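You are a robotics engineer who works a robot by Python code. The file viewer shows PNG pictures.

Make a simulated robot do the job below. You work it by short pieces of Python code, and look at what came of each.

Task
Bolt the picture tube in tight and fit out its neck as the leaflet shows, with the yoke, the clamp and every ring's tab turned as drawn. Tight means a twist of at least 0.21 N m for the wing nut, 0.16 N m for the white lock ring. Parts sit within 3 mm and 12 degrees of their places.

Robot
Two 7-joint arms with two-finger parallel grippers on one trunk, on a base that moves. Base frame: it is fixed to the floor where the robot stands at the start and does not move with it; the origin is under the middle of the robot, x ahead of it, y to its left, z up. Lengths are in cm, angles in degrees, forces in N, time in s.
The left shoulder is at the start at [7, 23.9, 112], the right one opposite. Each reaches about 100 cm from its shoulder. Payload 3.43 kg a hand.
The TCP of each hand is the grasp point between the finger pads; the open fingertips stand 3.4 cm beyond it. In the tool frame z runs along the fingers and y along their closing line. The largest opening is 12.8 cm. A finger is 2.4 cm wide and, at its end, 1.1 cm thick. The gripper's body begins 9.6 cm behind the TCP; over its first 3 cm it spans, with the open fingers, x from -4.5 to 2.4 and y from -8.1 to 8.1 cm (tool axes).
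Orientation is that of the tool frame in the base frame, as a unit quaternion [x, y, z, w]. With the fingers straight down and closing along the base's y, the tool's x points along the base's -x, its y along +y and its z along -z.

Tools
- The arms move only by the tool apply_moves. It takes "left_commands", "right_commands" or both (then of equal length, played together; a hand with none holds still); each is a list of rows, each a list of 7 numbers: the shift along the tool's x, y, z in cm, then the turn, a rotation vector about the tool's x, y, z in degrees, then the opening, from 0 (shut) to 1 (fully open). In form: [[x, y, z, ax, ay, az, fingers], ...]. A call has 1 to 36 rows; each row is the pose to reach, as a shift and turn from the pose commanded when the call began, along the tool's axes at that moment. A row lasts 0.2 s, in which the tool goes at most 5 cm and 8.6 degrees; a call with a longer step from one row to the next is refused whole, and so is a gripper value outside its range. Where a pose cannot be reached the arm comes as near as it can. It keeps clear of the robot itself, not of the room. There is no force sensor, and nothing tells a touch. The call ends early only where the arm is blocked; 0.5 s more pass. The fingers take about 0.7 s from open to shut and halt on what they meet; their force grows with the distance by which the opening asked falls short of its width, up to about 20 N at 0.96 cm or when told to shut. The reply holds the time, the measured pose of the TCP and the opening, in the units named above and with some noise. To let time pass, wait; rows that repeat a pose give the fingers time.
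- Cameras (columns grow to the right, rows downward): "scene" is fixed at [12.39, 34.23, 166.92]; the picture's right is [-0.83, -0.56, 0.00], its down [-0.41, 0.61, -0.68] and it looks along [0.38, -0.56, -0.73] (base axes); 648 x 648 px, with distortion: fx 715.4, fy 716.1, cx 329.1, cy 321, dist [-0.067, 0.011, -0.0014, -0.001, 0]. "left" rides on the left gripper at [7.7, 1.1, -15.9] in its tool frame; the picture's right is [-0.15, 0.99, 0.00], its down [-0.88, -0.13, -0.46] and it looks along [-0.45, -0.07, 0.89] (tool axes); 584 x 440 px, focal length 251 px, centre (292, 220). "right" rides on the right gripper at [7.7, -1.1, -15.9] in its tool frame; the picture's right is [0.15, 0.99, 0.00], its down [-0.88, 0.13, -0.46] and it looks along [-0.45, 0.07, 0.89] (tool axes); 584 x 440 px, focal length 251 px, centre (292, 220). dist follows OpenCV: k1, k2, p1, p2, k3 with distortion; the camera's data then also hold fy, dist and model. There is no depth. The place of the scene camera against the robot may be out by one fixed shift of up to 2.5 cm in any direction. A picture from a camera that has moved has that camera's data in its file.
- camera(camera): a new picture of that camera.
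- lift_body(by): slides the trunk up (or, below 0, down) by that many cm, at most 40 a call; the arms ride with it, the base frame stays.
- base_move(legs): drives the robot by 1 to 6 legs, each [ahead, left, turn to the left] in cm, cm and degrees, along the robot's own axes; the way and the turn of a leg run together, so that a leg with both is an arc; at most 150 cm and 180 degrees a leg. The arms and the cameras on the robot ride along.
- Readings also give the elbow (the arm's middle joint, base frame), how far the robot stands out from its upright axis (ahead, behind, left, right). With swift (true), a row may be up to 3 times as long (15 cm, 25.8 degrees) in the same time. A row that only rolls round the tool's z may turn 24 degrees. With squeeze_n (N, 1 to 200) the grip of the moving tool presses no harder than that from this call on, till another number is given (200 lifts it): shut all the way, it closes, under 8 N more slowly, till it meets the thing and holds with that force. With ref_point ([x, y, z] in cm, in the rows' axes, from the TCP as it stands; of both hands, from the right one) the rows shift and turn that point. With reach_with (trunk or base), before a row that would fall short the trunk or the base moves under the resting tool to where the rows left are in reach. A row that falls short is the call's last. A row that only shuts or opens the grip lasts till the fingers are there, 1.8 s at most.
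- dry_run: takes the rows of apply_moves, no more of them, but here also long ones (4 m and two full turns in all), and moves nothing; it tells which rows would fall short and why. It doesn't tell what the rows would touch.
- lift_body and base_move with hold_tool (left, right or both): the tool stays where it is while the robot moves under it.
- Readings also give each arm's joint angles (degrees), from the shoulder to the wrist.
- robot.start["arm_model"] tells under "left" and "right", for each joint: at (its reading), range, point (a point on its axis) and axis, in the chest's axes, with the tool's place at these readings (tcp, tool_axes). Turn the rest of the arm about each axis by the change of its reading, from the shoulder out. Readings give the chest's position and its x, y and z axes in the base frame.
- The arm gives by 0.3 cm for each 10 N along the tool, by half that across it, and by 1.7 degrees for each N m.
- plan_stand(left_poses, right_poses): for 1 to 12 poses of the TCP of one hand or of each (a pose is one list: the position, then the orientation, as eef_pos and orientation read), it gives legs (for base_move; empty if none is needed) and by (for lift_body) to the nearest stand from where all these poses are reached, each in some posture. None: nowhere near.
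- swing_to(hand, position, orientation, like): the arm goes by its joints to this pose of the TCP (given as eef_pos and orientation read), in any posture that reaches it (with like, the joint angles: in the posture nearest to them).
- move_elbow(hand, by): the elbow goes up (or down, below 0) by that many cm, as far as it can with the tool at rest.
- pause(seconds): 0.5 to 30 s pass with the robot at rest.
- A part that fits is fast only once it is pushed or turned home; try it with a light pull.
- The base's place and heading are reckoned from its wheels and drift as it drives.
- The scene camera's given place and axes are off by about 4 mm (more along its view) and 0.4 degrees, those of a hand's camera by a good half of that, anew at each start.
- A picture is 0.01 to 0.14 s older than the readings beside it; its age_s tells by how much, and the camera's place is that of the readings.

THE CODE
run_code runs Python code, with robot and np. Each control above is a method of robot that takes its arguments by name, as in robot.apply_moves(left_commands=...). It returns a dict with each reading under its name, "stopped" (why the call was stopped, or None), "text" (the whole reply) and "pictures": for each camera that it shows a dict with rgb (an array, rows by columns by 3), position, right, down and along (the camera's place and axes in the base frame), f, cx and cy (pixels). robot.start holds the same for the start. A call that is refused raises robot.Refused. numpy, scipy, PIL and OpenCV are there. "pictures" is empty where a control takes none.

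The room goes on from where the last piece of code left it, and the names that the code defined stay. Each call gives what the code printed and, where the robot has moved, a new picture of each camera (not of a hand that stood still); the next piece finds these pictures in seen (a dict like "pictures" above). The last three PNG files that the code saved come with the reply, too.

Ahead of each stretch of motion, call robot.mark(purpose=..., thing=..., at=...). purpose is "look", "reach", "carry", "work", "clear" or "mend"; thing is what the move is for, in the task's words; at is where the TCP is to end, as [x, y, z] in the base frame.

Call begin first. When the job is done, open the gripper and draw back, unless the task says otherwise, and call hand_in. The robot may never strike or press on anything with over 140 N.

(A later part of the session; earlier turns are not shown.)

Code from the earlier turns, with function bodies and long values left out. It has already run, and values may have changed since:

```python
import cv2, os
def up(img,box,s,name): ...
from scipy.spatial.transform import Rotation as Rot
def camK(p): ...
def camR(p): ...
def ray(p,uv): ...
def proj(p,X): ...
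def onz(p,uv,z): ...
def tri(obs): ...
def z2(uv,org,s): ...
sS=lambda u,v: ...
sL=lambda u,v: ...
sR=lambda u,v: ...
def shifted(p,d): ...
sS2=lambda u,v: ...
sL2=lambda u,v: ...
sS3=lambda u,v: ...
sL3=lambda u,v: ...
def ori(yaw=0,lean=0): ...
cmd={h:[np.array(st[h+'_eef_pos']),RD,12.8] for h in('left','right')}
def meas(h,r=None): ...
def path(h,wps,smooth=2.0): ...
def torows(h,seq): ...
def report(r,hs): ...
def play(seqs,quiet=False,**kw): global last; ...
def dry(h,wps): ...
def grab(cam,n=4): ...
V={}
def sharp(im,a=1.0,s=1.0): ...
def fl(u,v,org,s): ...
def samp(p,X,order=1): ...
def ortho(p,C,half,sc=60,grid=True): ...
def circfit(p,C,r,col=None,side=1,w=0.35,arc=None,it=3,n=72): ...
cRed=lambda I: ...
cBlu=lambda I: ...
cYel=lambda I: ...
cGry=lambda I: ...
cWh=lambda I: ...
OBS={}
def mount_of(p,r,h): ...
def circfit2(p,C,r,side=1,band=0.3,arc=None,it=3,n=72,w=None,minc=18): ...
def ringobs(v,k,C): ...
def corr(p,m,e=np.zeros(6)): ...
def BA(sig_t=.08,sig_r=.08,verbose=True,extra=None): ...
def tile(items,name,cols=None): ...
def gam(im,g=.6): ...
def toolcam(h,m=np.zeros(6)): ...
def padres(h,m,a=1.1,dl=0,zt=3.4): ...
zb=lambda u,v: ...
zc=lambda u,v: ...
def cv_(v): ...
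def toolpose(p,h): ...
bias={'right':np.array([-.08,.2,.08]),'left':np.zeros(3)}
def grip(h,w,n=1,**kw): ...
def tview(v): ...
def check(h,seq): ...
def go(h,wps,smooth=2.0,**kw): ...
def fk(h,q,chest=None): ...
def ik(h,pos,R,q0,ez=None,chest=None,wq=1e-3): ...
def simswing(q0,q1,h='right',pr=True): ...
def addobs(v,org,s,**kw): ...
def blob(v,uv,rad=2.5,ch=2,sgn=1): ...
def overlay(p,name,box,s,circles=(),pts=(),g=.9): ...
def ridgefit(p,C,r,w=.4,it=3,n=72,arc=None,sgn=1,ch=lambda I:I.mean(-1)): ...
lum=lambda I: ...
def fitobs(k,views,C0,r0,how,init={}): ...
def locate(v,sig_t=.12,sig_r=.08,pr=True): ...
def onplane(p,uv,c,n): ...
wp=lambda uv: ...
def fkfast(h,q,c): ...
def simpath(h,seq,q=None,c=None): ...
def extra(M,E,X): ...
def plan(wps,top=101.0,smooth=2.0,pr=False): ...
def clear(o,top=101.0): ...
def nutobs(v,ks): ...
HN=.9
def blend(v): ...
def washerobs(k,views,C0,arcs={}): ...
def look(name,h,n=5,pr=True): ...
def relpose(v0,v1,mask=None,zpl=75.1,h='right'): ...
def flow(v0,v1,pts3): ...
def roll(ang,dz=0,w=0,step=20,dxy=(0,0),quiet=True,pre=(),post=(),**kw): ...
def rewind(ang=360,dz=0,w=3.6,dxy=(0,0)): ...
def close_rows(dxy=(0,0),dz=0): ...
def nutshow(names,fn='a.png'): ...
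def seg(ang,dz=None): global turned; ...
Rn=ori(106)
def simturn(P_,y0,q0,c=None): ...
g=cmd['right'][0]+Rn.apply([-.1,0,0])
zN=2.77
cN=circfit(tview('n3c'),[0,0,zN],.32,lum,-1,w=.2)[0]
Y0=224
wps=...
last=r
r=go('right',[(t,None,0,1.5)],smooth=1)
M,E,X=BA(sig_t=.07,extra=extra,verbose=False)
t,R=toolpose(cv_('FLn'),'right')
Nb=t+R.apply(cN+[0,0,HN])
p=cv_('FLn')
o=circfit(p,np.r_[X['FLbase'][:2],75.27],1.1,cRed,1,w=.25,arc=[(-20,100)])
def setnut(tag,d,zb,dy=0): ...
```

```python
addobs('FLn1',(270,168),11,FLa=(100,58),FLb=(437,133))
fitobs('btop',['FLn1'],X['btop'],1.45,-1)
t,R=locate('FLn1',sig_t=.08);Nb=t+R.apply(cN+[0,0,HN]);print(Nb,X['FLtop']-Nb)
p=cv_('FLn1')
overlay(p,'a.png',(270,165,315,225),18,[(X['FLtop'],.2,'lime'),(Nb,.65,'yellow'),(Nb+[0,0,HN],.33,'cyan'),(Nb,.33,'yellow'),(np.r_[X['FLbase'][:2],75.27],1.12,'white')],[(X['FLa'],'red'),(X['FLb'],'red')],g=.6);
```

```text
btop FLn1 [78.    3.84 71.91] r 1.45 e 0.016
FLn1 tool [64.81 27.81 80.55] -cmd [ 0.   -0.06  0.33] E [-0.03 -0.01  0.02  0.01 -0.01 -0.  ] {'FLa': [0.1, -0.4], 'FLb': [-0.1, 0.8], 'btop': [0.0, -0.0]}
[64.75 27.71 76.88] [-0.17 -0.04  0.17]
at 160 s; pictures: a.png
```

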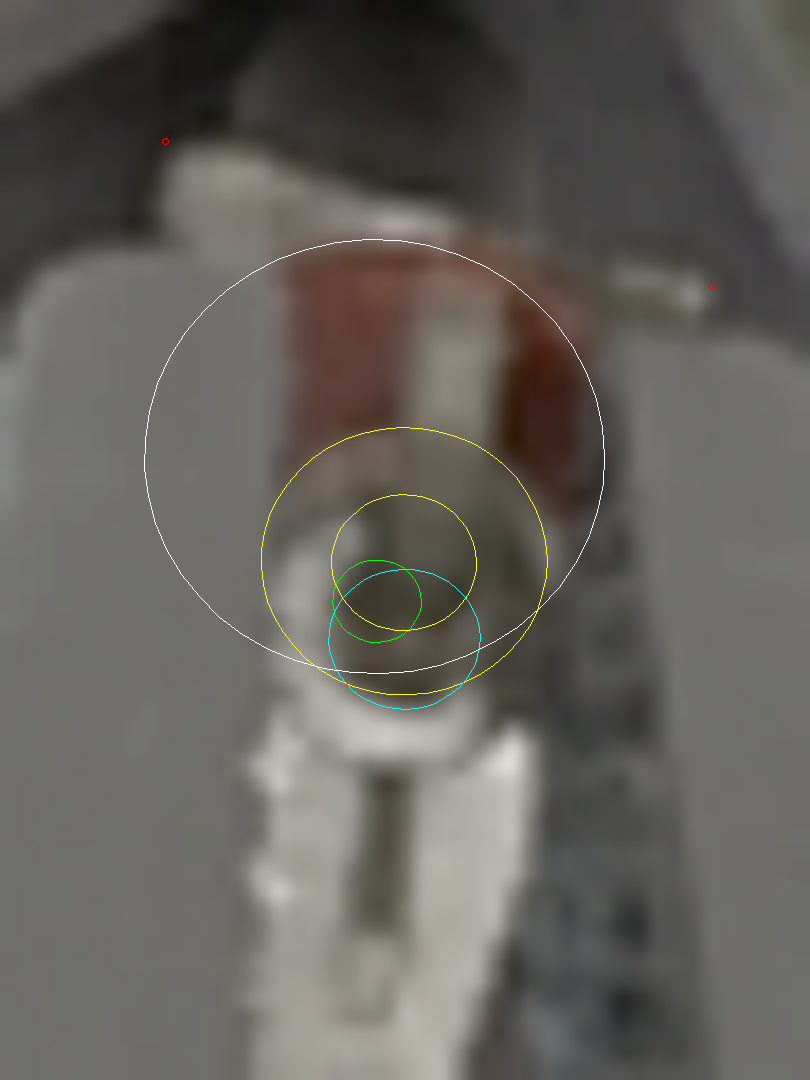

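```python
robot.mark(purpose='mend',thing='wing nut',at=(cmd['right'][0]+[0,0,.55]).tolist())
g=cmd['right'][0]+[0,0,.55]
go('right',[(g,None,0,.4),(g+[-.12,-.03,0],None,0,.2)],smooth=1,quiet=True)
p=look('FLn2','right')
def track(v0,v1,ks,win=11):
    a=cv2.cvtColor(V[v0]['rgb'],cv2.COLOR_RGB2GRAY);b=cv2.cvtColor(V[v1]['rgb'],cv2.COLOR_RGB2GRAY)
    u0=np.array([OBS[v0,k] for k in ks],np.float32);u1=(u0+proj(cv_(v1),[X[k] for k in ks])-proj(cv_(v0),[X[k] for k in ks])).astype(np.float32)
    u1,s_,_=cv2.calcOpticalFlowPyrLK(a,b,u0.reshape(-1,1,2),u1.reshape(-1,1,2).copy(),winSize=(win,win),maxLevel=0,flags=cv2.OPTFLOW_USE_INITIAL_FLOW,criteria=(3,50,.001))
    for k,u in zip(ks,u1.reshape(-1,2)):OBS[v1,k]=u.astype(float)
X['FLw']=np.array([64.6,27.66,75.27])
fitobs('btop',['FLn2'],X['btop'],1.45,-1);track('FLn','FLn2',['FLa'],7)
t,R=locate('FLn2',sig_t=.08);Nb=t+R.apply(cN+[0,0,HN]);print(Nb,X['FLtop']-Nb)
p=cv_('FLn2')
overlay(p,'a.png',(270,165,315,225),18,[(X['FLtop'],.2,'lime'),(Nb,.65,'yellow'),(Nb+[0,0,HN],.33,'cyan'),(Nb,.33,'yellow'),(X['FLw'],1.12,'white')],[(X['FLa'],'red'),(X['FLb'],'red')],g=.6);
```

```text
FLn2 tool [64.63 27.79 80.64] -cmd [-0.05 -0.06 -0.13] rot-cmd [-0.2   0.12 -0.18] w 1.26
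btop FLn2 [77.96  3.89 71.91] r 1.47 e 0.015
FLn2 tool [64.67 27.78 80.62] -cmd [-0.02 -0.07 -0.15] E [ 0.03 -0.02  0.01  0.   -0.    0.03] {'FLa': [0.1, -0.1], 'btop': [-0.1, 0.1]}
[64.61 27.67 76.95] [-0.02  0.    0.09]
at 161 s; pictures: scene, a.png
```

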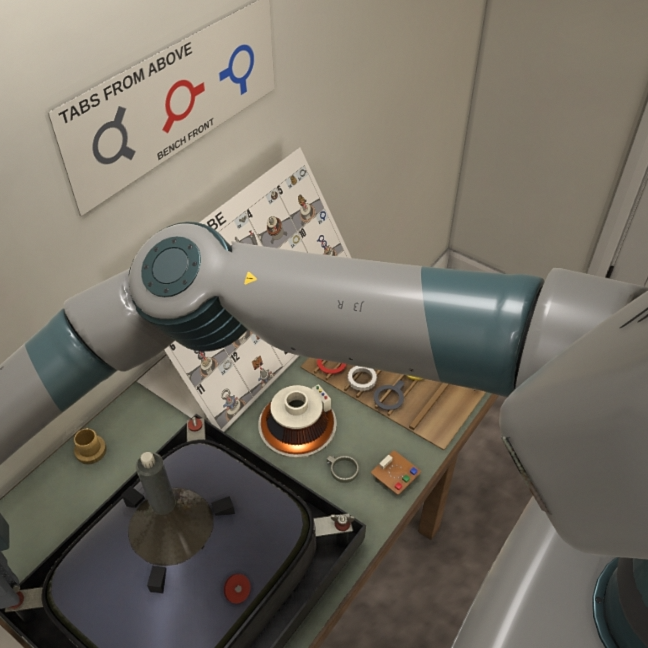

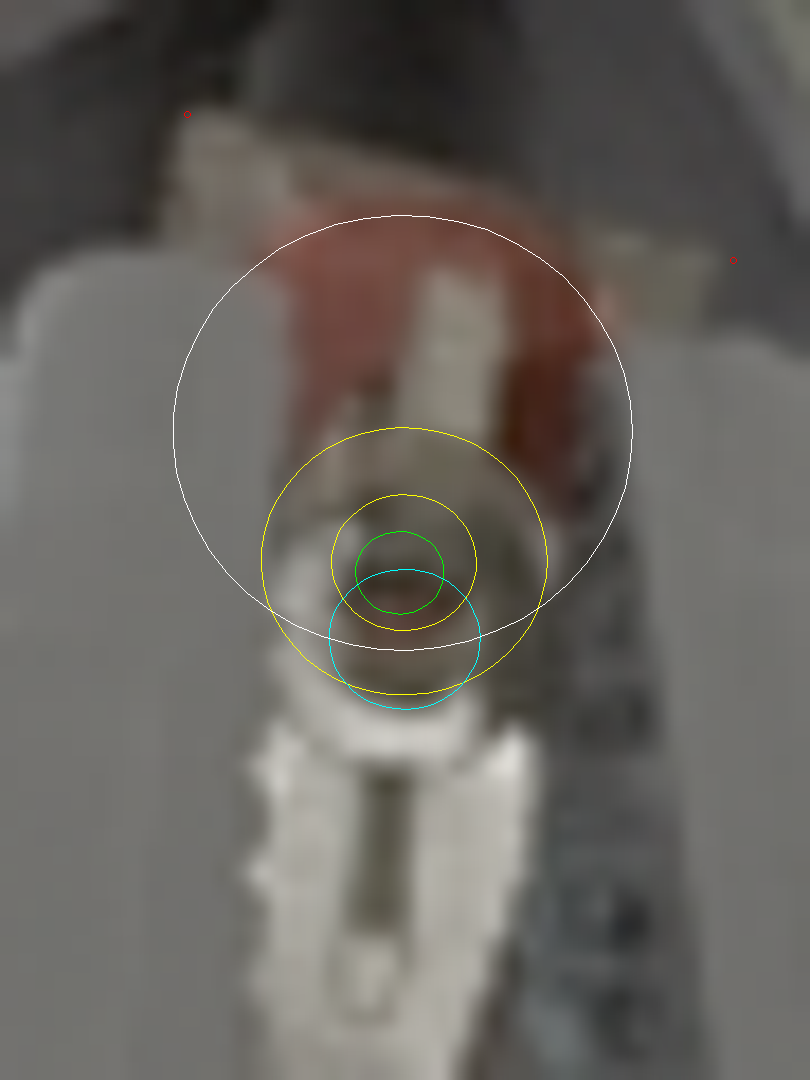

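```python
robot.mark(purpose='carry',thing='wing nut',at=[64.7,27.85,79.6])
g=cmd['right'][0]+cmd['right'][1].apply([.03,0,0]);g[2]=80.15
go('right',[(g,None,0,.25)],smooth=1,quiet=True);p=look('FLn3','right',3)
if toolpose(p,'right')[0][2]-g[2]<.2:
    g=g.copy();g[2]=79.48;go('right',[(g,None,0,.3)],smooth=1,quiet=True);p=look('FLn4','right',3)
print(last['text'].split('right joints')[1][:60],last['right_joint angles'],last['right_elbow'])
nutshow([n for n in['FLn2','FLn3','FLn4'] if n in V])
```

```text
FLn3 tool [64.57 27.76 80.05] -cmd [-0.13 -0.11 -0.1 ] rot-cmd [-0.17  0.28 -0.25] w 1.26
FLn4 tool [64.55 27.83 79.69] -cmd [-0.15 -0.05  0.21] rot-cmd [-0.04  0.1  -0.19] w 1.26
 allow a turn about the tool's z of: [340.0, 0.0]
trunk trav [82.8, -8.1, -116.8, 57.1, 98.2, -64.3, -164.7] [48.48, 1.15, 117.62]
at 163 s; pictures: scene, right, a.png
```

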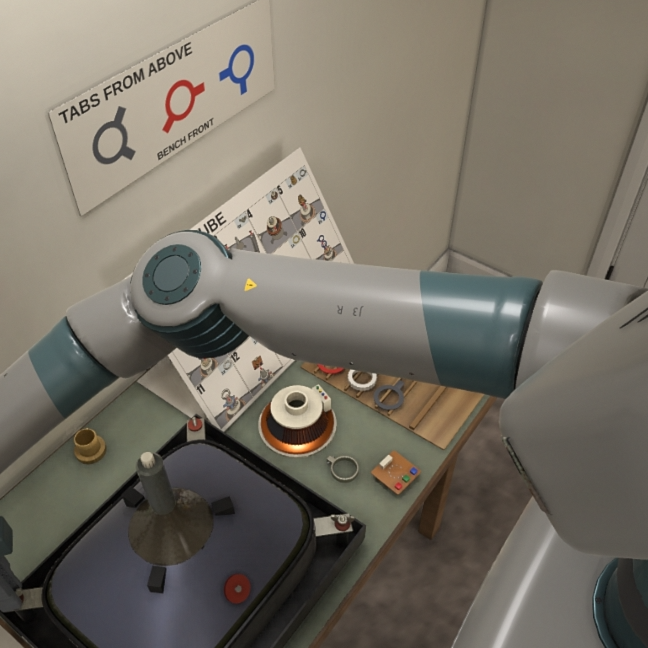

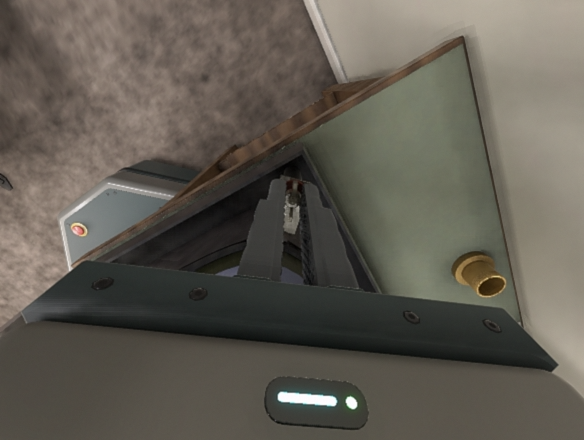

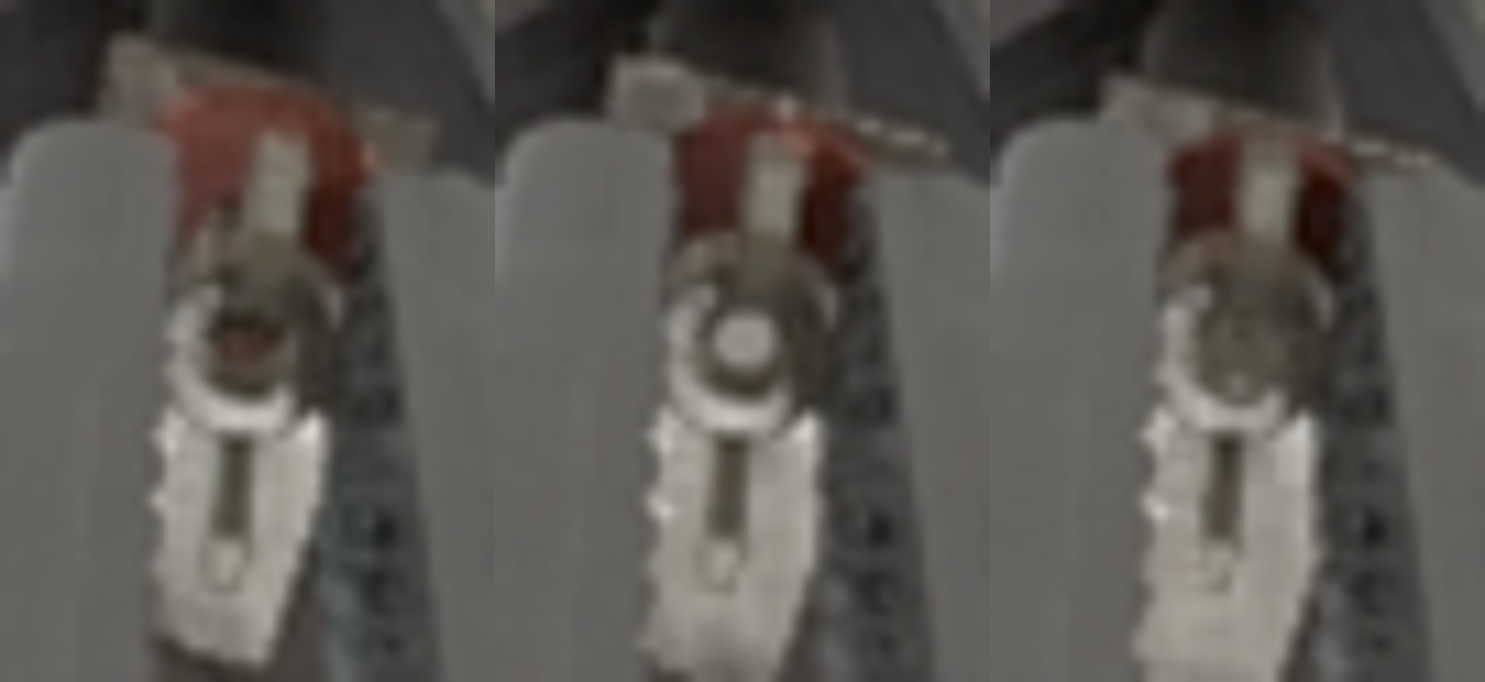

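```python
def roll(ang,dz=0,w=0,step=21,off=(0,0),pre=(),**kw):
    """clockwise from above for ang>0, about the upright through the tool point off"""
    p,R,_=cmd['right'];n=max(1,int(np.ceil(abs(ang)/step)));seq=list(pre);off=np.r_[off[:2],0]
    if seq:p,R,_=seq[-1]
    fr=np.arange(1,n+1)/n
    if n>=5:
        v=np.ones(n+1);v[0]=v[-1]=.5;fr=np.cumsum(v)/v.sum()
    for f in fr:
        Q=R*Rot.from_euler('z',ang*f,degrees=True);seq.append((p+R.apply(off)-Q.apply(off)-[0,0,dz*f],Q,w))
    check('right',seq)
    r=play({'right':seq},quiet=True,**kw)
    t,Q=meas('right');print('roll',ang,'pos',t,'err',t-cmd['right'][0],'rot err',(Q*cmd['right'][1].inv()).as_rotvec(degrees=True),'w',r['right_width'],'J3,7',r['right_joint angles'][2],r['right_joint angles'][6],'elb z',r['right_elbow'][2],r['stopped'])
    return r
robot.mark(purpose='work',thing='wing nut',at=(cmd['right'][0]-[0,0,.3]).tolist())
AX=cmd['right'][0]+cmd['right'][1].apply(np.r_[cN[:2],0])
r=roll(338,.03,off=cN);turned=338
look('FLt1','right',3)
go('right',[(cmd['right'][0]+[0,0,.5],None,0,.35)],smooth=1,quiet=True)
look('FLp','right',3);print(clear(simpath('right',[cmd['right']])[0]),last['text'].split('right joints')[1][:60])
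nutshow(['FLt1','FLp'])
```

```text
roll 338 pos [64.56 27.94 79.39] err [-0.11  0.06 -0.06] rot err [0.   0.   0.18] w 1.26 J3,7 -124.1 171.9 elb z 119.42 None
FLt1 tool [64.51 27.74 79.43] -cmd [-0.16 -0.14 -0.02] rot-cmd [-0.2   0.13  0.14] w 1.26
FLp tool [64.5  27.84 79.39] -cmd [-0.16 -0.04 -0.56] rot-cmd [-0.09  0.18  0.15] w 1.26
[ 7.66  8.07 14.36]  allow a turn about the tool's z of: [0.0, -340.0]
trunk tra
at 168 s; pictures: scene, right, a.png
```

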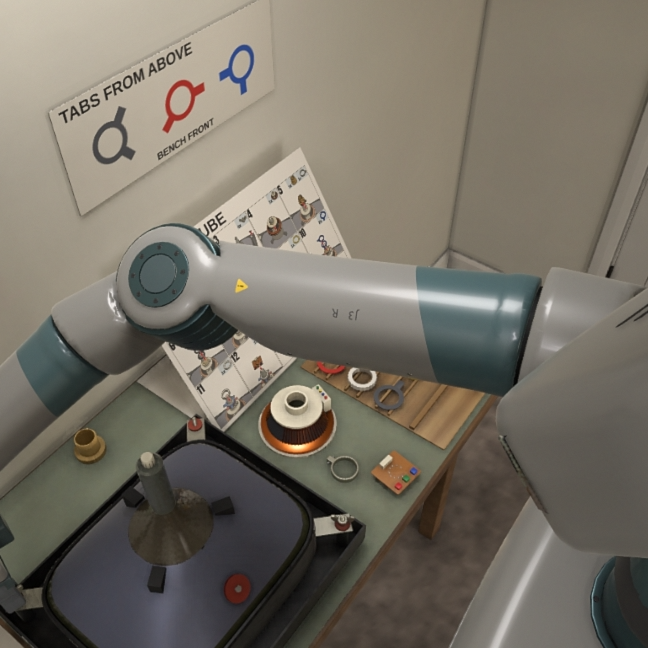

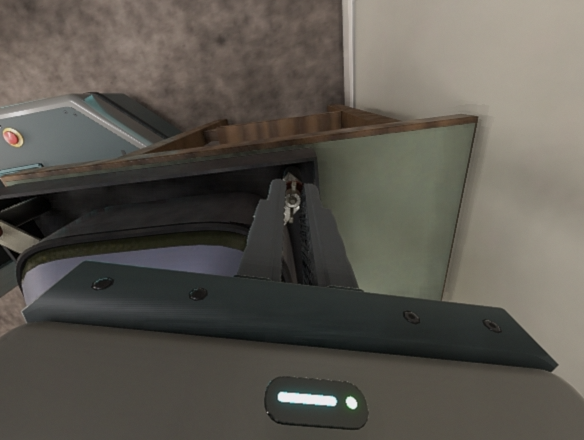

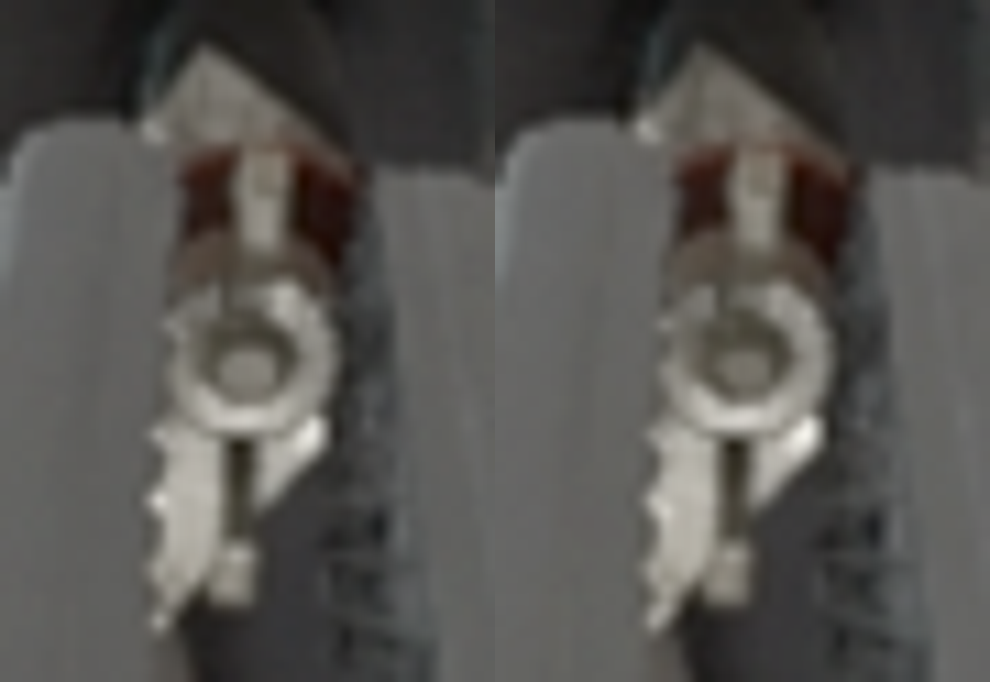

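```python
def rewind(ang=360,to=None,w=3.6):
    p,R,_=cmd['right'];to=p.copy() if to is None else np.array(to,float);p1=np.r_[p[:2],to[2]]
    n=int(np.ceil(ang/23));v=np.ones(n+1);v[0]=v[-1]=.5;fr=np.cumsum(v)/v.sum()
    seq=[(p1,R,0)] if abs(to[2]-p[2])>.15 else []
    seq+=[(p1,R,w)]+[(p1+(to-p1)*min(1,3*f),R*Rot.from_euler('z',-ang*f,degrees=True),w) for f in fr]
    check('right',seq);r=play({'right':seq},quiet=True)
    t,Q=meas('right');print('rewind',ang,'pos',t,'err',t-cmd['right'][0],'w',r['right_width'],'J3,7',r['right_joint angles'][2],r['right_joint angles'][6],'elb z',r['right_elbow'][2],r['stopped'])
rewind(338,(64.70,27.78,79.47));look('FLo1','right',3)
def nutover(v,z=2.77,fn='a.png'):
    tv=tview(v);return overlay(tv,fn,(268,172,318,226),14,[((0,0,z),.65,'cyan'),((0,0,z),.33,'cyan')],g=.6)
nutover('FLo1');
```

```text
rewind 338 pos [64.8  27.62 79.42] err [ 0.1  -0.16 -0.05] w 3.56 J3,7 -111.2 -164.4 elb z 115.96 None
FLo1 tool [64.71 27.64 79.41] -cmd [ 0.01 -0.14 -0.06] rot-cmd [-0.34  0.05 -0.22] w 3.56
at 172 s; pictures: scene, right, a.png
```

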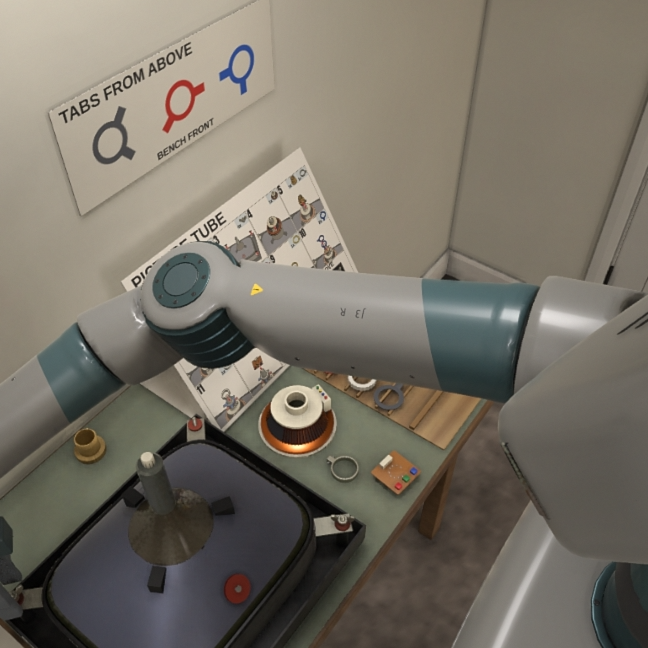

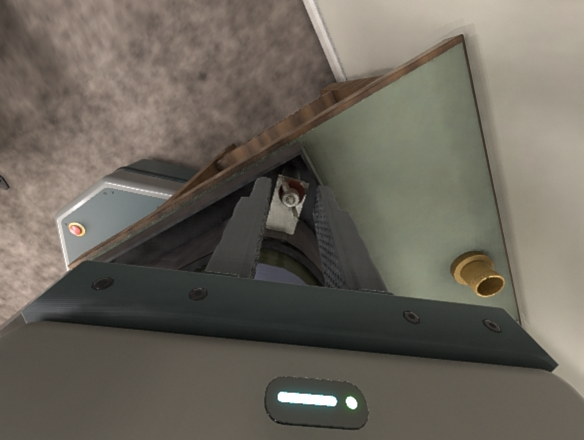

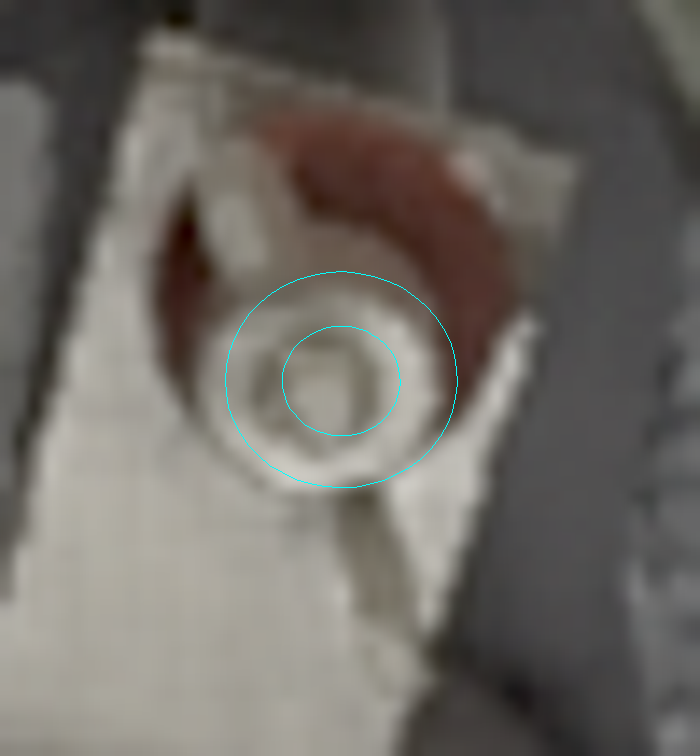

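```python
def elbow_ok(zmin,to):
    global last
    if last['right_elbow'][2]<zmin:
        r=robot.move_elbow(hand='right',by=to-last['right_elbow'][2]);last=r;print('elbow',r['right_elbow'],r['right_joint angles'])
play({'right':close_rows((-.06,0))},quiet=True);print(last['right_width'])
roll(336,.09);turned+=336+5;look('FLt2','right',3)
rewind(336);elbow_ok(114.8,120);look('FLo2','right',3)
play({'right':close_rows()},quiet=True);print('closed',last['right_width']);look('FLc3','right',3)
nutshow(['FLt2','FLo2','FLc3'])
```

```text
1.19
roll 336 pos [64.57 27.66 79.27] err [-0.07 -0.12 -0.11] rot err [-0.16  0.02 -0.1 ] w 1.19 J3,7 -123.9 170.4 elb z 119.18 None
FLt2 tool [64.51 27.61 79.31] -cmd [-0.13 -0.17 -0.07] rot-cmd [-0.14  0.12 -0.17] w 1.19
rewind 336 pos [64.54 27.84 79.26] err [-0.1   0.06 -0.12] w 3.59 J3,7 -111.6 -164.3 elb z 115.81 None
FLo2 tool [64.46 27.78 79.28] -cmd [-0.18 -0.   -0.1 ] rot-cmd [-0.22 -0.11  0.35] w 3.59
closed 1.19
FLc3 tool [64.45 27.72 79.33] -cmd [-0.19 -0.06 -0.05] rot-cmd [-0.34  0.14 -0.19] w 1.19
at 182 s; pictures: scene, right, a.png
```

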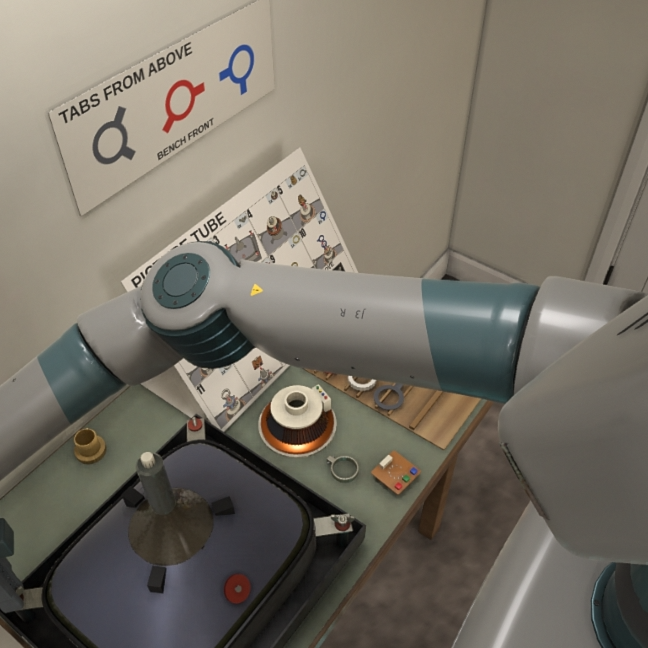

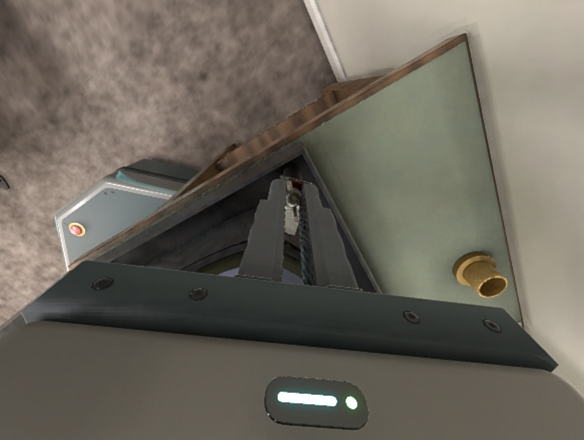

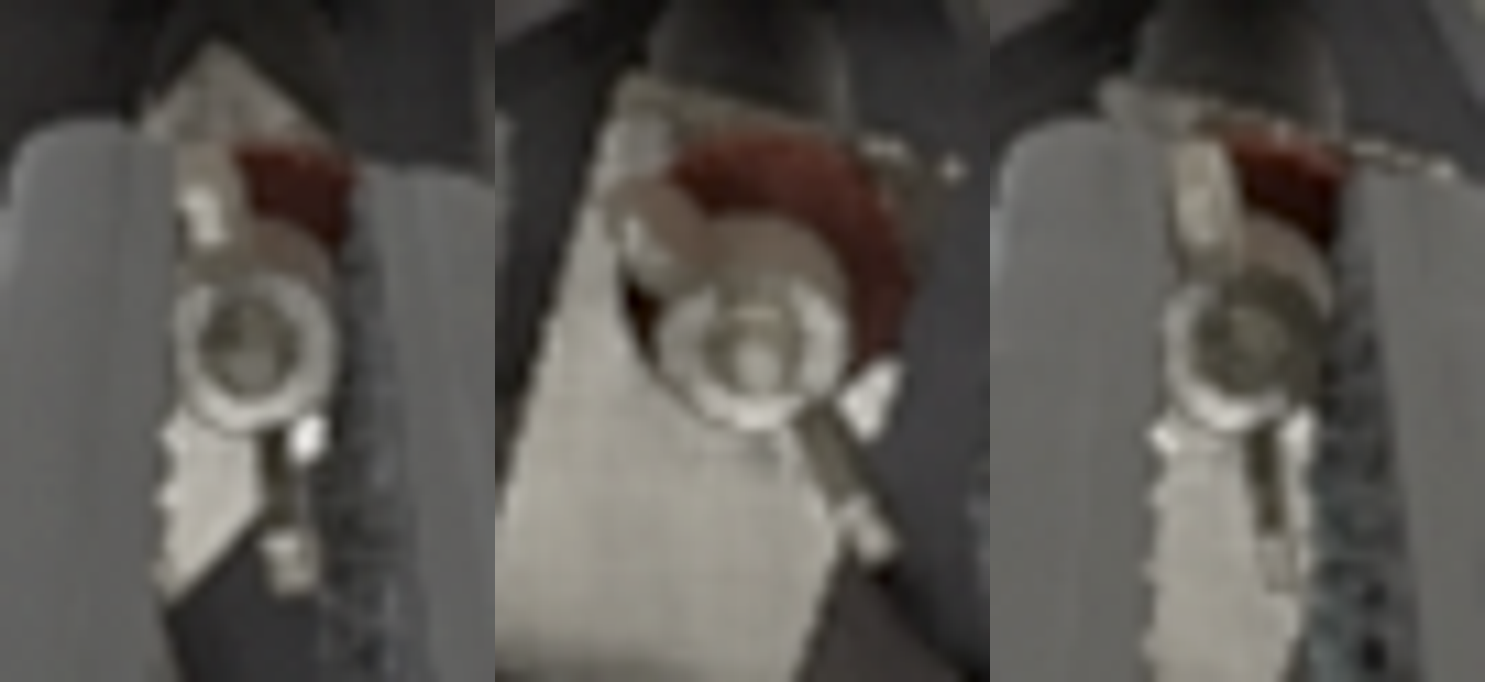

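```python
turned=700
def seg(ang,step=21):
    global turned
    r=roll(ang,ang/3600,step=step);turned+=ang
    return bool(r['right_width']>1.33 or r['stopped'])
def regrip(ang,zmin=0,to=0):
    global turned
    rewind(ang);elbow_ok(zmin,to);play({'right':close_rows()},quiet=True);turned+=360-ang;print('closed',last['right_width'])
    return last['right_width']>1.33
hit=seg(336)
if not hit: hit=regrip(336,114.8,120)
for a in(168,84,84):
    if not hit: hit=seg(a)
if not hit: hit=regrip(336,114.8,120)
for a in(45,45,45,45):
    if not hit: hit=seg(a,15)
print(turned,hit);look('FLt5','right',3);nutshow(['FLt5'])
```

```text
roll 336 pos [64.68 27.68 79.1 ] err [ 0.04 -0.1  -0.19] rot err [-0.16  0.02  0.06] w 1.19 J3,7 -123.8 170.2 elb z 119.17 None
rewind 336 pos [64.71 27.76 79.2 ] err [ 0.07 -0.02 -0.09] w 3.61 J3,7 -111.3 -164.1 elb z 115.4 None
closed 1.19
roll 168 pos [64.45 27.85 79.21] err [-0.19  0.07 -0.03] rot err [-0.22  0.14 -0.15] w 1.19 J3,7 -115.7 3.3 elb z 116.58 None
roll 84 pos [64.6  27.71 79.09] err [-0.04 -0.07 -0.13] rot err [-0.13 -0.09  0.21] w 1.19 J3,7 -119.3 86.8 elb z 117.99 None
roll 84 pos [64.6  27.71 79.07] err [-0.04 -0.07 -0.12] rot err [-0.23  0.11  0.06] w 1.19 J3,7 -122.8 170.3 elb z 118.78 None
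rewind 336 pos [64.63 27.76 79.06] err [-0.01 -0.02 -0.13] w 3.59 J3,7 -111.9 -164.9 elb z 115.87 None
closed 1.2
roll 45 pos [64.6  27.71 79.05] err [-0.04 -0.07 -0.13] rot err [-0.23 -0.01  0.5 ] w 1.21 J3,7 -111.8 -119.8 elb z 115.87 None
roll 45 pos [64.57 27.71 79.05] err [-0.07 -0.07 -0.12] rot err [-0.22  0.08  1.57] w 1.67 J3,7 -113.3 -76.0 elb z 116.08 None
1510 True
FLt5 tool [64.49 27.83 79.02] -cmd [-0.15  0.05 -0.15] rot-cmd [-0.11  0.04  1.39] w 1.67
at 203 s; pictures: scene, right, a.png
```

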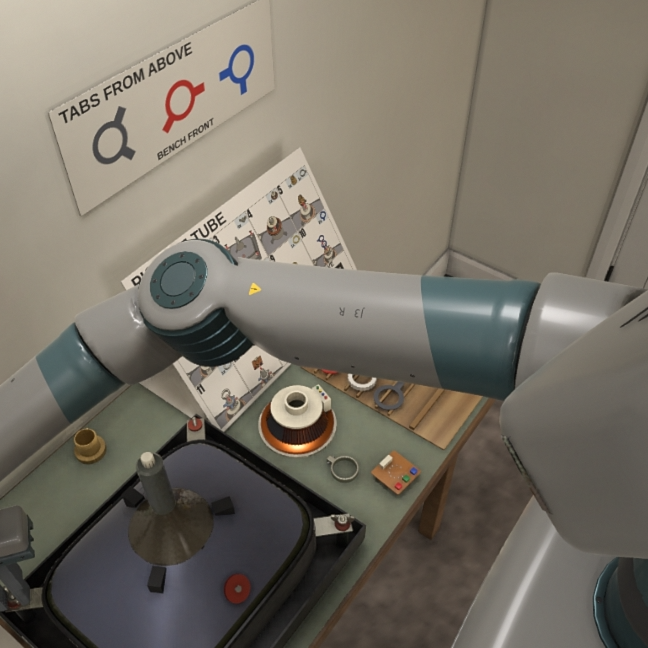

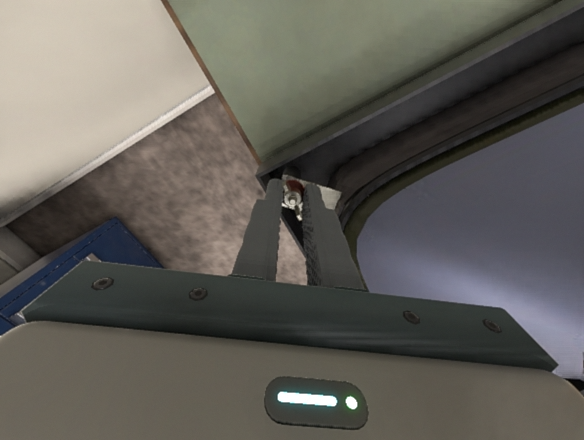

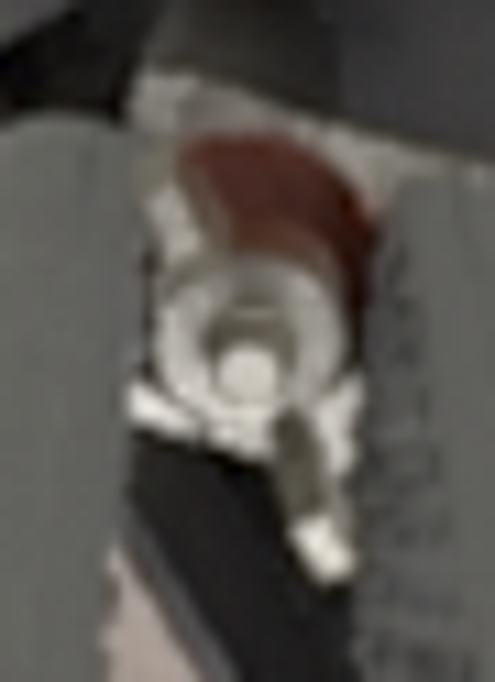

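```python
g=cmd['right'][0];print(cmd['right'][1].as_euler('zyx',degrees=True))
bias['right']=np.array([0,-.14,-.06]);Rn=ori(108.5)
t=np.r_[X['n2'][:2],71.95]-bias['right']
wps=[(g+[0,0,3.5],None,3.6,2),(g+[0,-1,11],ori(135),3.4),((65,14,93),ori(125)),((61,-2,92),ori(120)),((40,-32,85),ori(112),2.6),(t+[0,0,5],Rn,2.5),(t+[0,0,2.5],Rn,2.5,3),(t,Rn,2.5,1.3)]
assert plan(wps)>2
robot.mark(purpose='clear',thing='wing nut',at=(g+[0,0,5]).tolist())
grip('right',3.6,quiet=True);look('FLend','right',3)
robot.mark(purpose='reach',thing='wing nut',at=t.tolist())
r=go('right',wps)
p=look('n2g','right');s=look('S10','scene',6)
nutobs('n2g',['n1','n2'])
for k in['redA','yelA']:ringobs('n2g',k,onz(V['n2g'],proj(cv_('n2g'),X[k]),X[k][2]))
t,R=locate('n2g');print(R.inv().apply(X['n2']-t))
tile([(gam(p['rgb'],.8),(255,160,335,240),7),(s['rgb'],(0,575,55,625),11),(gam(V['FLend']['rgb'],.8),(255,160,335,240),7)],'a.png')
```

```text
[  40.    0. -180.]
rows 28 min clearance upper/fore/hand [5.4 6.1 3.9] Jmin [  81.   -7. -139.   57.   70.  -72.  -81.] Jmax [  99.   91. -110.  121.   98.  -41.  -54.] end [  87.   85. -139.  106.   70.  -41.  -78.] [ 13. -50. 122.]
FLend tool [64.6 27.8 79. ] -cmd [-0.04  0.02 -0.17] rot-cmd [-0.08  0.13  0.06] w 3.56
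right pos [ 32.77 -41.82  71.94] err [ 0.06 -0.08 -0.07] rot err [-0.13 -0.19 -0.11] w 2.5 J [80.6, 86.4, -130.8, 107.5, 68.9, -43.0, -77.7] elb [11.75, -50.08, 121.25]
t 209.9 stopped None
n2g tool [ 32.68 -41.82  72.04] -cmd [-0.03 -0.08  0.03] rot-cmd [ 0.02 -0.17 -0.13] w 2.5
n1 (array([ 32.59, -46.84,  69.19]), np.float64(0.3165275027761036), np.float64(0.007204676644421482), np.float64(1.0))
n2 (array([ 32.57, -41.74,  69.19]), np.float64(0.3340541974785837), np.float64(0.008206121324018212), np.float64(1.0))
n2g tool [ 32.81 -41.94  72.  ] -cmd [ 0.1  -0.2  -0.01] E [-0.07 -0.15 -0.04  0.03  0.01 -0.07] {'n1': [0.0, -0.0], 'n2': [0.1, -0.1], 'redA': [-0.3, 0.1], 'yelA': [0.1, 0.0]}
[-0.09  0.09  2.81]
at 210 s; pictures: scene, right, a.png
```

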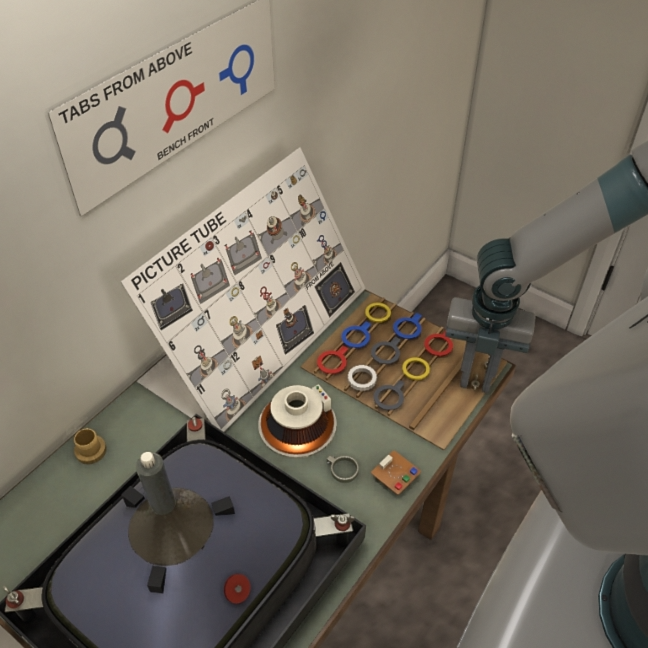

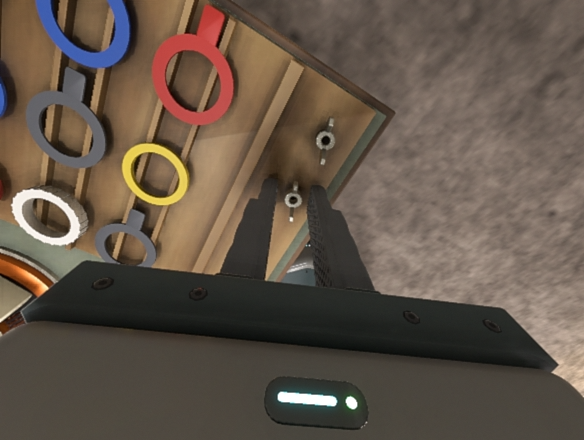

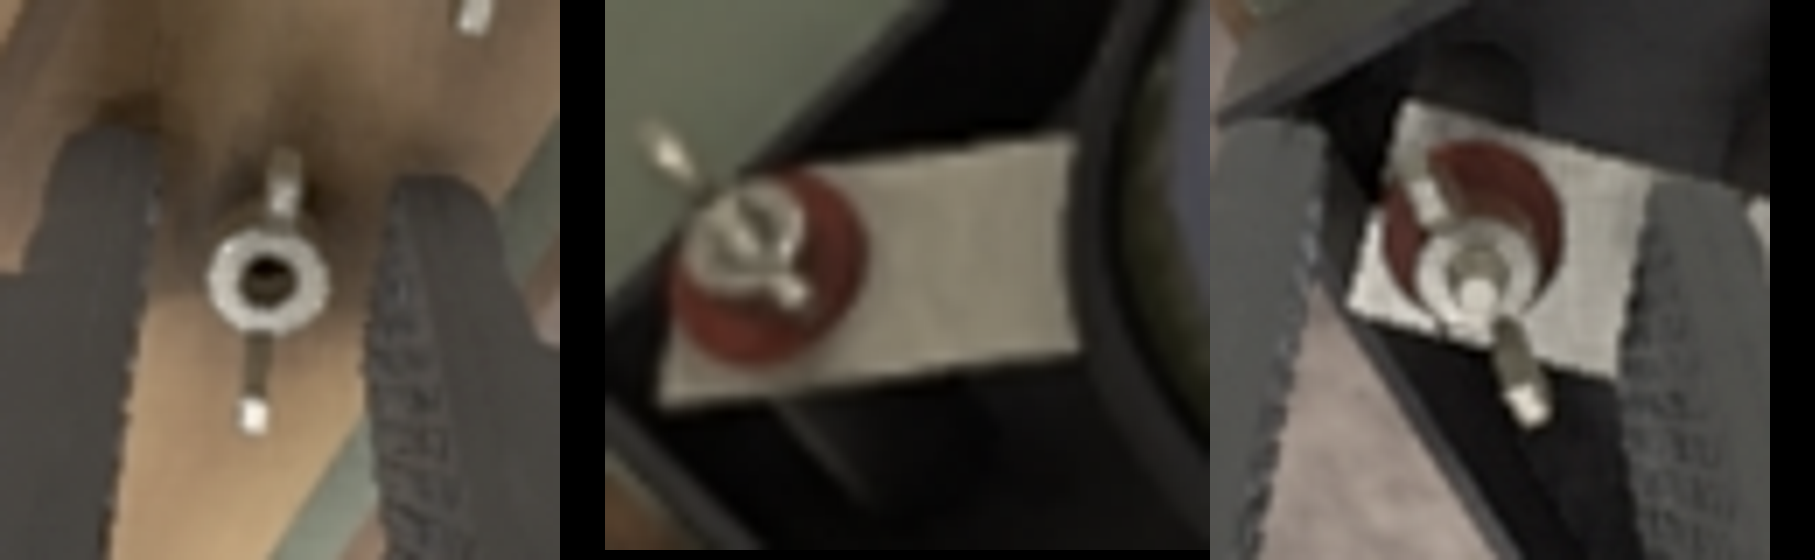

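```python
s=cv_('S6');p=cv_('FRh')
n1_=np.cross(ray(p,(298.5,131.5)),ray(p,(0,161)))
for uv in[sS3(450,1205),sS3(47,603)]:
    Q=onplane(s,uv,p['position'],n1_);print(Q)
A_=onplane(s,sS3(450,1205),p['position'],n1_);B_=onplane(s,sS3(47,603),p['position'],n1_)
for z in(80,88.6,92,94):
    Q=A_+(B_-A_)*(z-A_[2])/(B_[2]-A_[2]);print(z,Q,np.linalg.norm(Q[:2]-X['FRtop'][:2]))
# size of the gripper's body from the hand picture: ends of the front plate
tv=tview('n2g')
for uv in[(23,316),(558,366),(85,262),(507,310)]: print(uv,onplane(tv,uv,np.array([2.4,0,0]),np.array([1.,0,0])))
tile([(V['S10']['rgb'],(420,270,560,400),7),(V['S9']['rgb'],(400,280,540,425),7)],'a.png')
```

```text
[ 61.9  -10.03  69.93]
[ 77.34 -10.33  94.71]
80 [ 68.17 -10.15  80.  ] 6.331464429768085
88.6 [ 73.53 -10.25  88.6 ] 11.054570281287019
92 [ 75.65 -10.3   92.  ] 13.058405092930949
94 [ 76.9  -10.32  94.  ] 14.252760070328538
(23, 316) [  2.4   -6.08 -11.74]
(558, 366) [  2.4    6.24 -11.66]
(85, 262) [ 2.4  -6.14 -9.88]
(507, 310) [ 2.4   6.37 -9.86]
at 210 s; pictures: a.png
```

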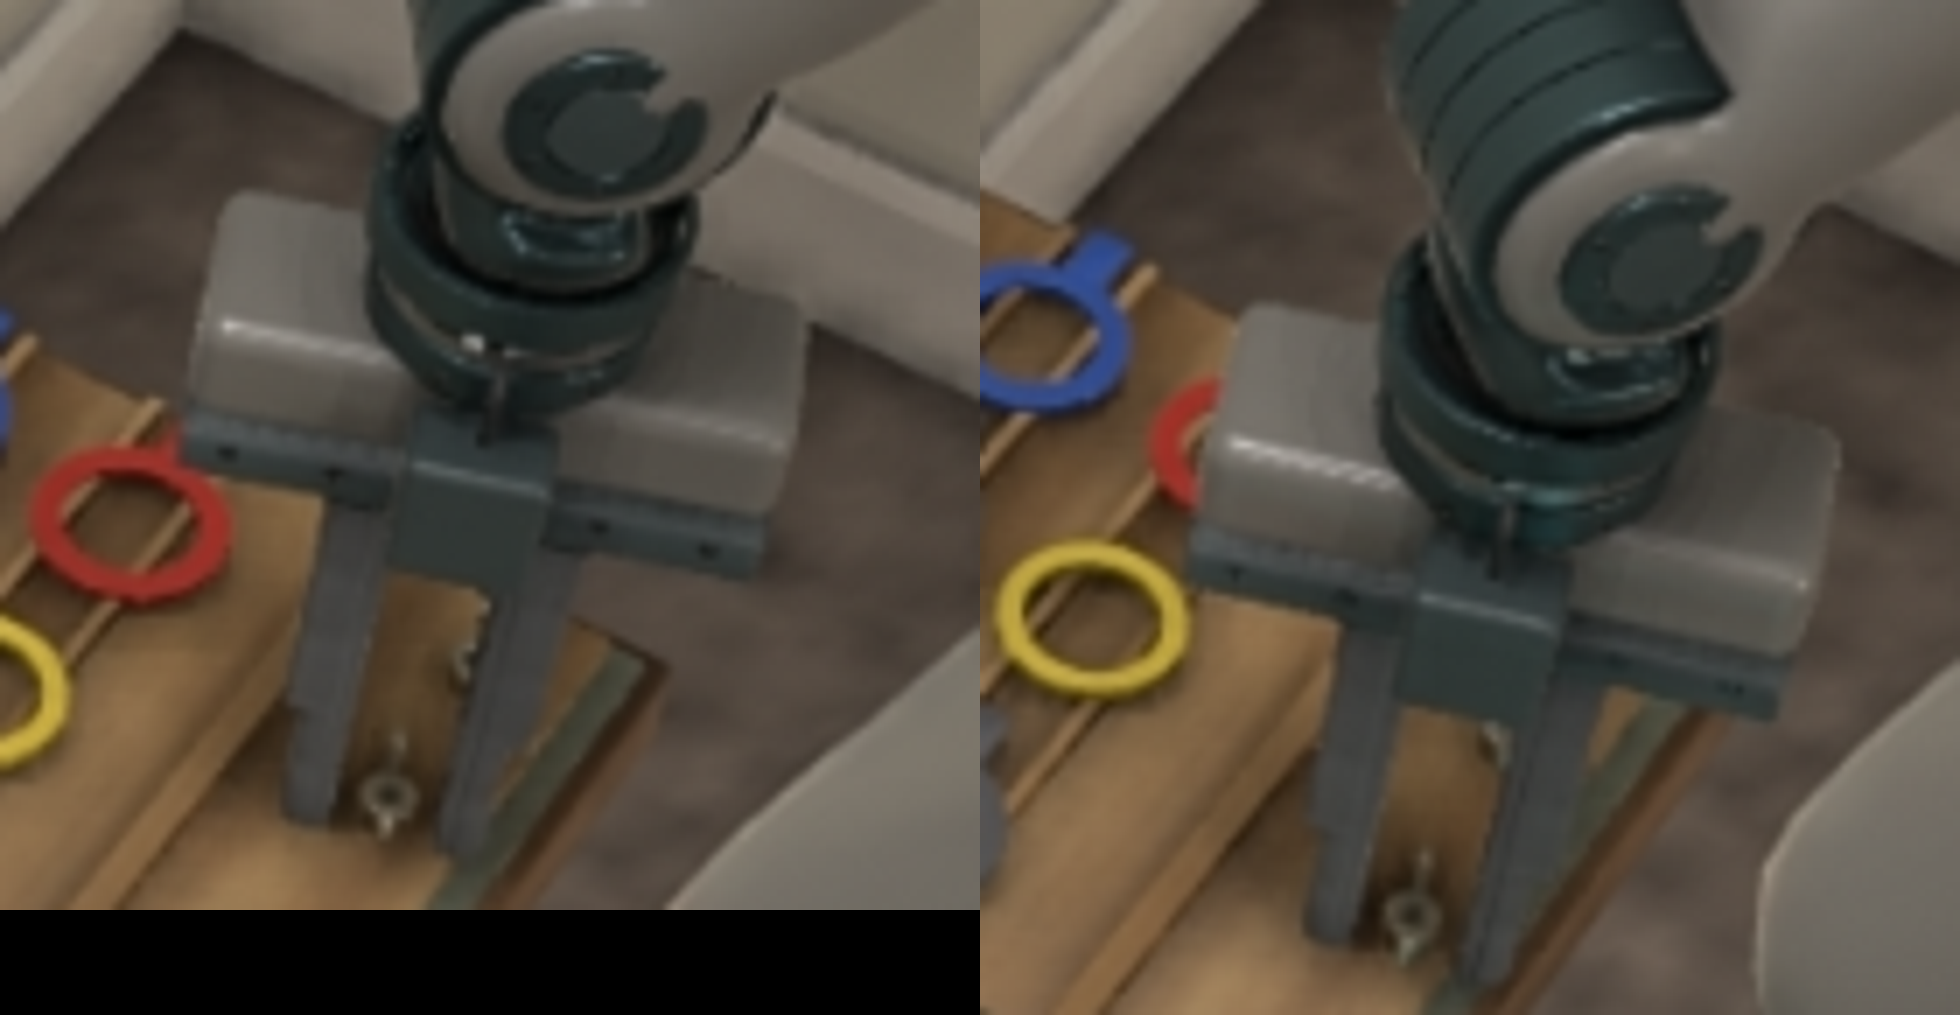

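```python
zN=2.81
r=grip('right',0,quiet=True)
p=look('n2c','right');cN=circfit(tview('n2c'),[0,0,zN],.32,lum,-1,w=.2)[0];print(cN)
g=cmd['right'][0];bias['right']=np.array([-.05,-.1,-.06]);Y0=220;R_=ori(Y0)
t=X['FRtop']+[0,0,zN+HN+.42]-bias['right']-R_.apply(np.r_[cN[:2],0])
wps=[(g+[0,0,2.5],Rn,0,1.5),((42,-31,84),ori(135),0),((56,-13,87),ori(195),0),(t+[-1,-.5,4],ori(215),0),(t+[0,0,1.5],R_,0,2.5),(t,R_,0,.8)]
assert plan(wps)>2
robot.mark(purpose='carry',thing='wing nut',at=(t-[0,0,1.6]).tolist())
r=go('right',wps)
p=look('FRn','right');print(last['text'].split('right joints')[1][:60])
tile([(gam(p['rgb'],.8),(250,135,345,230),12)],'a.png')
```

```text
n2c tool [ 32.7  -41.79  72.12] -cmd [-0.01 -0.04  0.11] rot-cmd [ 0.05 -0.1  -0.14] w 1.24
[-0.1   0.03  2.81]
rows 21 min clearance upper/fore/hand [29.5 16.  12. ] Jmin [  81.   33. -131.   89.   70.  -65. -164.] Jmax [  94.   88. -116.  119.   89.  -44.  -79.] end [  87.   33. -116.   89.   88.  -62. -164.] [ 44. -29. 121.]
right pos [63.31 -5.93 81.26] err [-0.07  0.03  0.06] rot err [-0.07 -0.15 -0.01] w 1.24 J [83.4, 35.4, -109.7, 90.3, 83.8, -66.3, -162.8] elb [43.51, -30.15, 118.77]
t 215.7 stopped None
FRn tool [63.18 -5.94 81.18] -cmd [-0.2   0.02 -0.02] rot-cmd [ 0.14 -0.13 -0.06] w 1.24
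 allow a turn about the tool's z of: [340.0, 0.0]
trunk trav
at 216 s; pictures: scene, right, a.png
```

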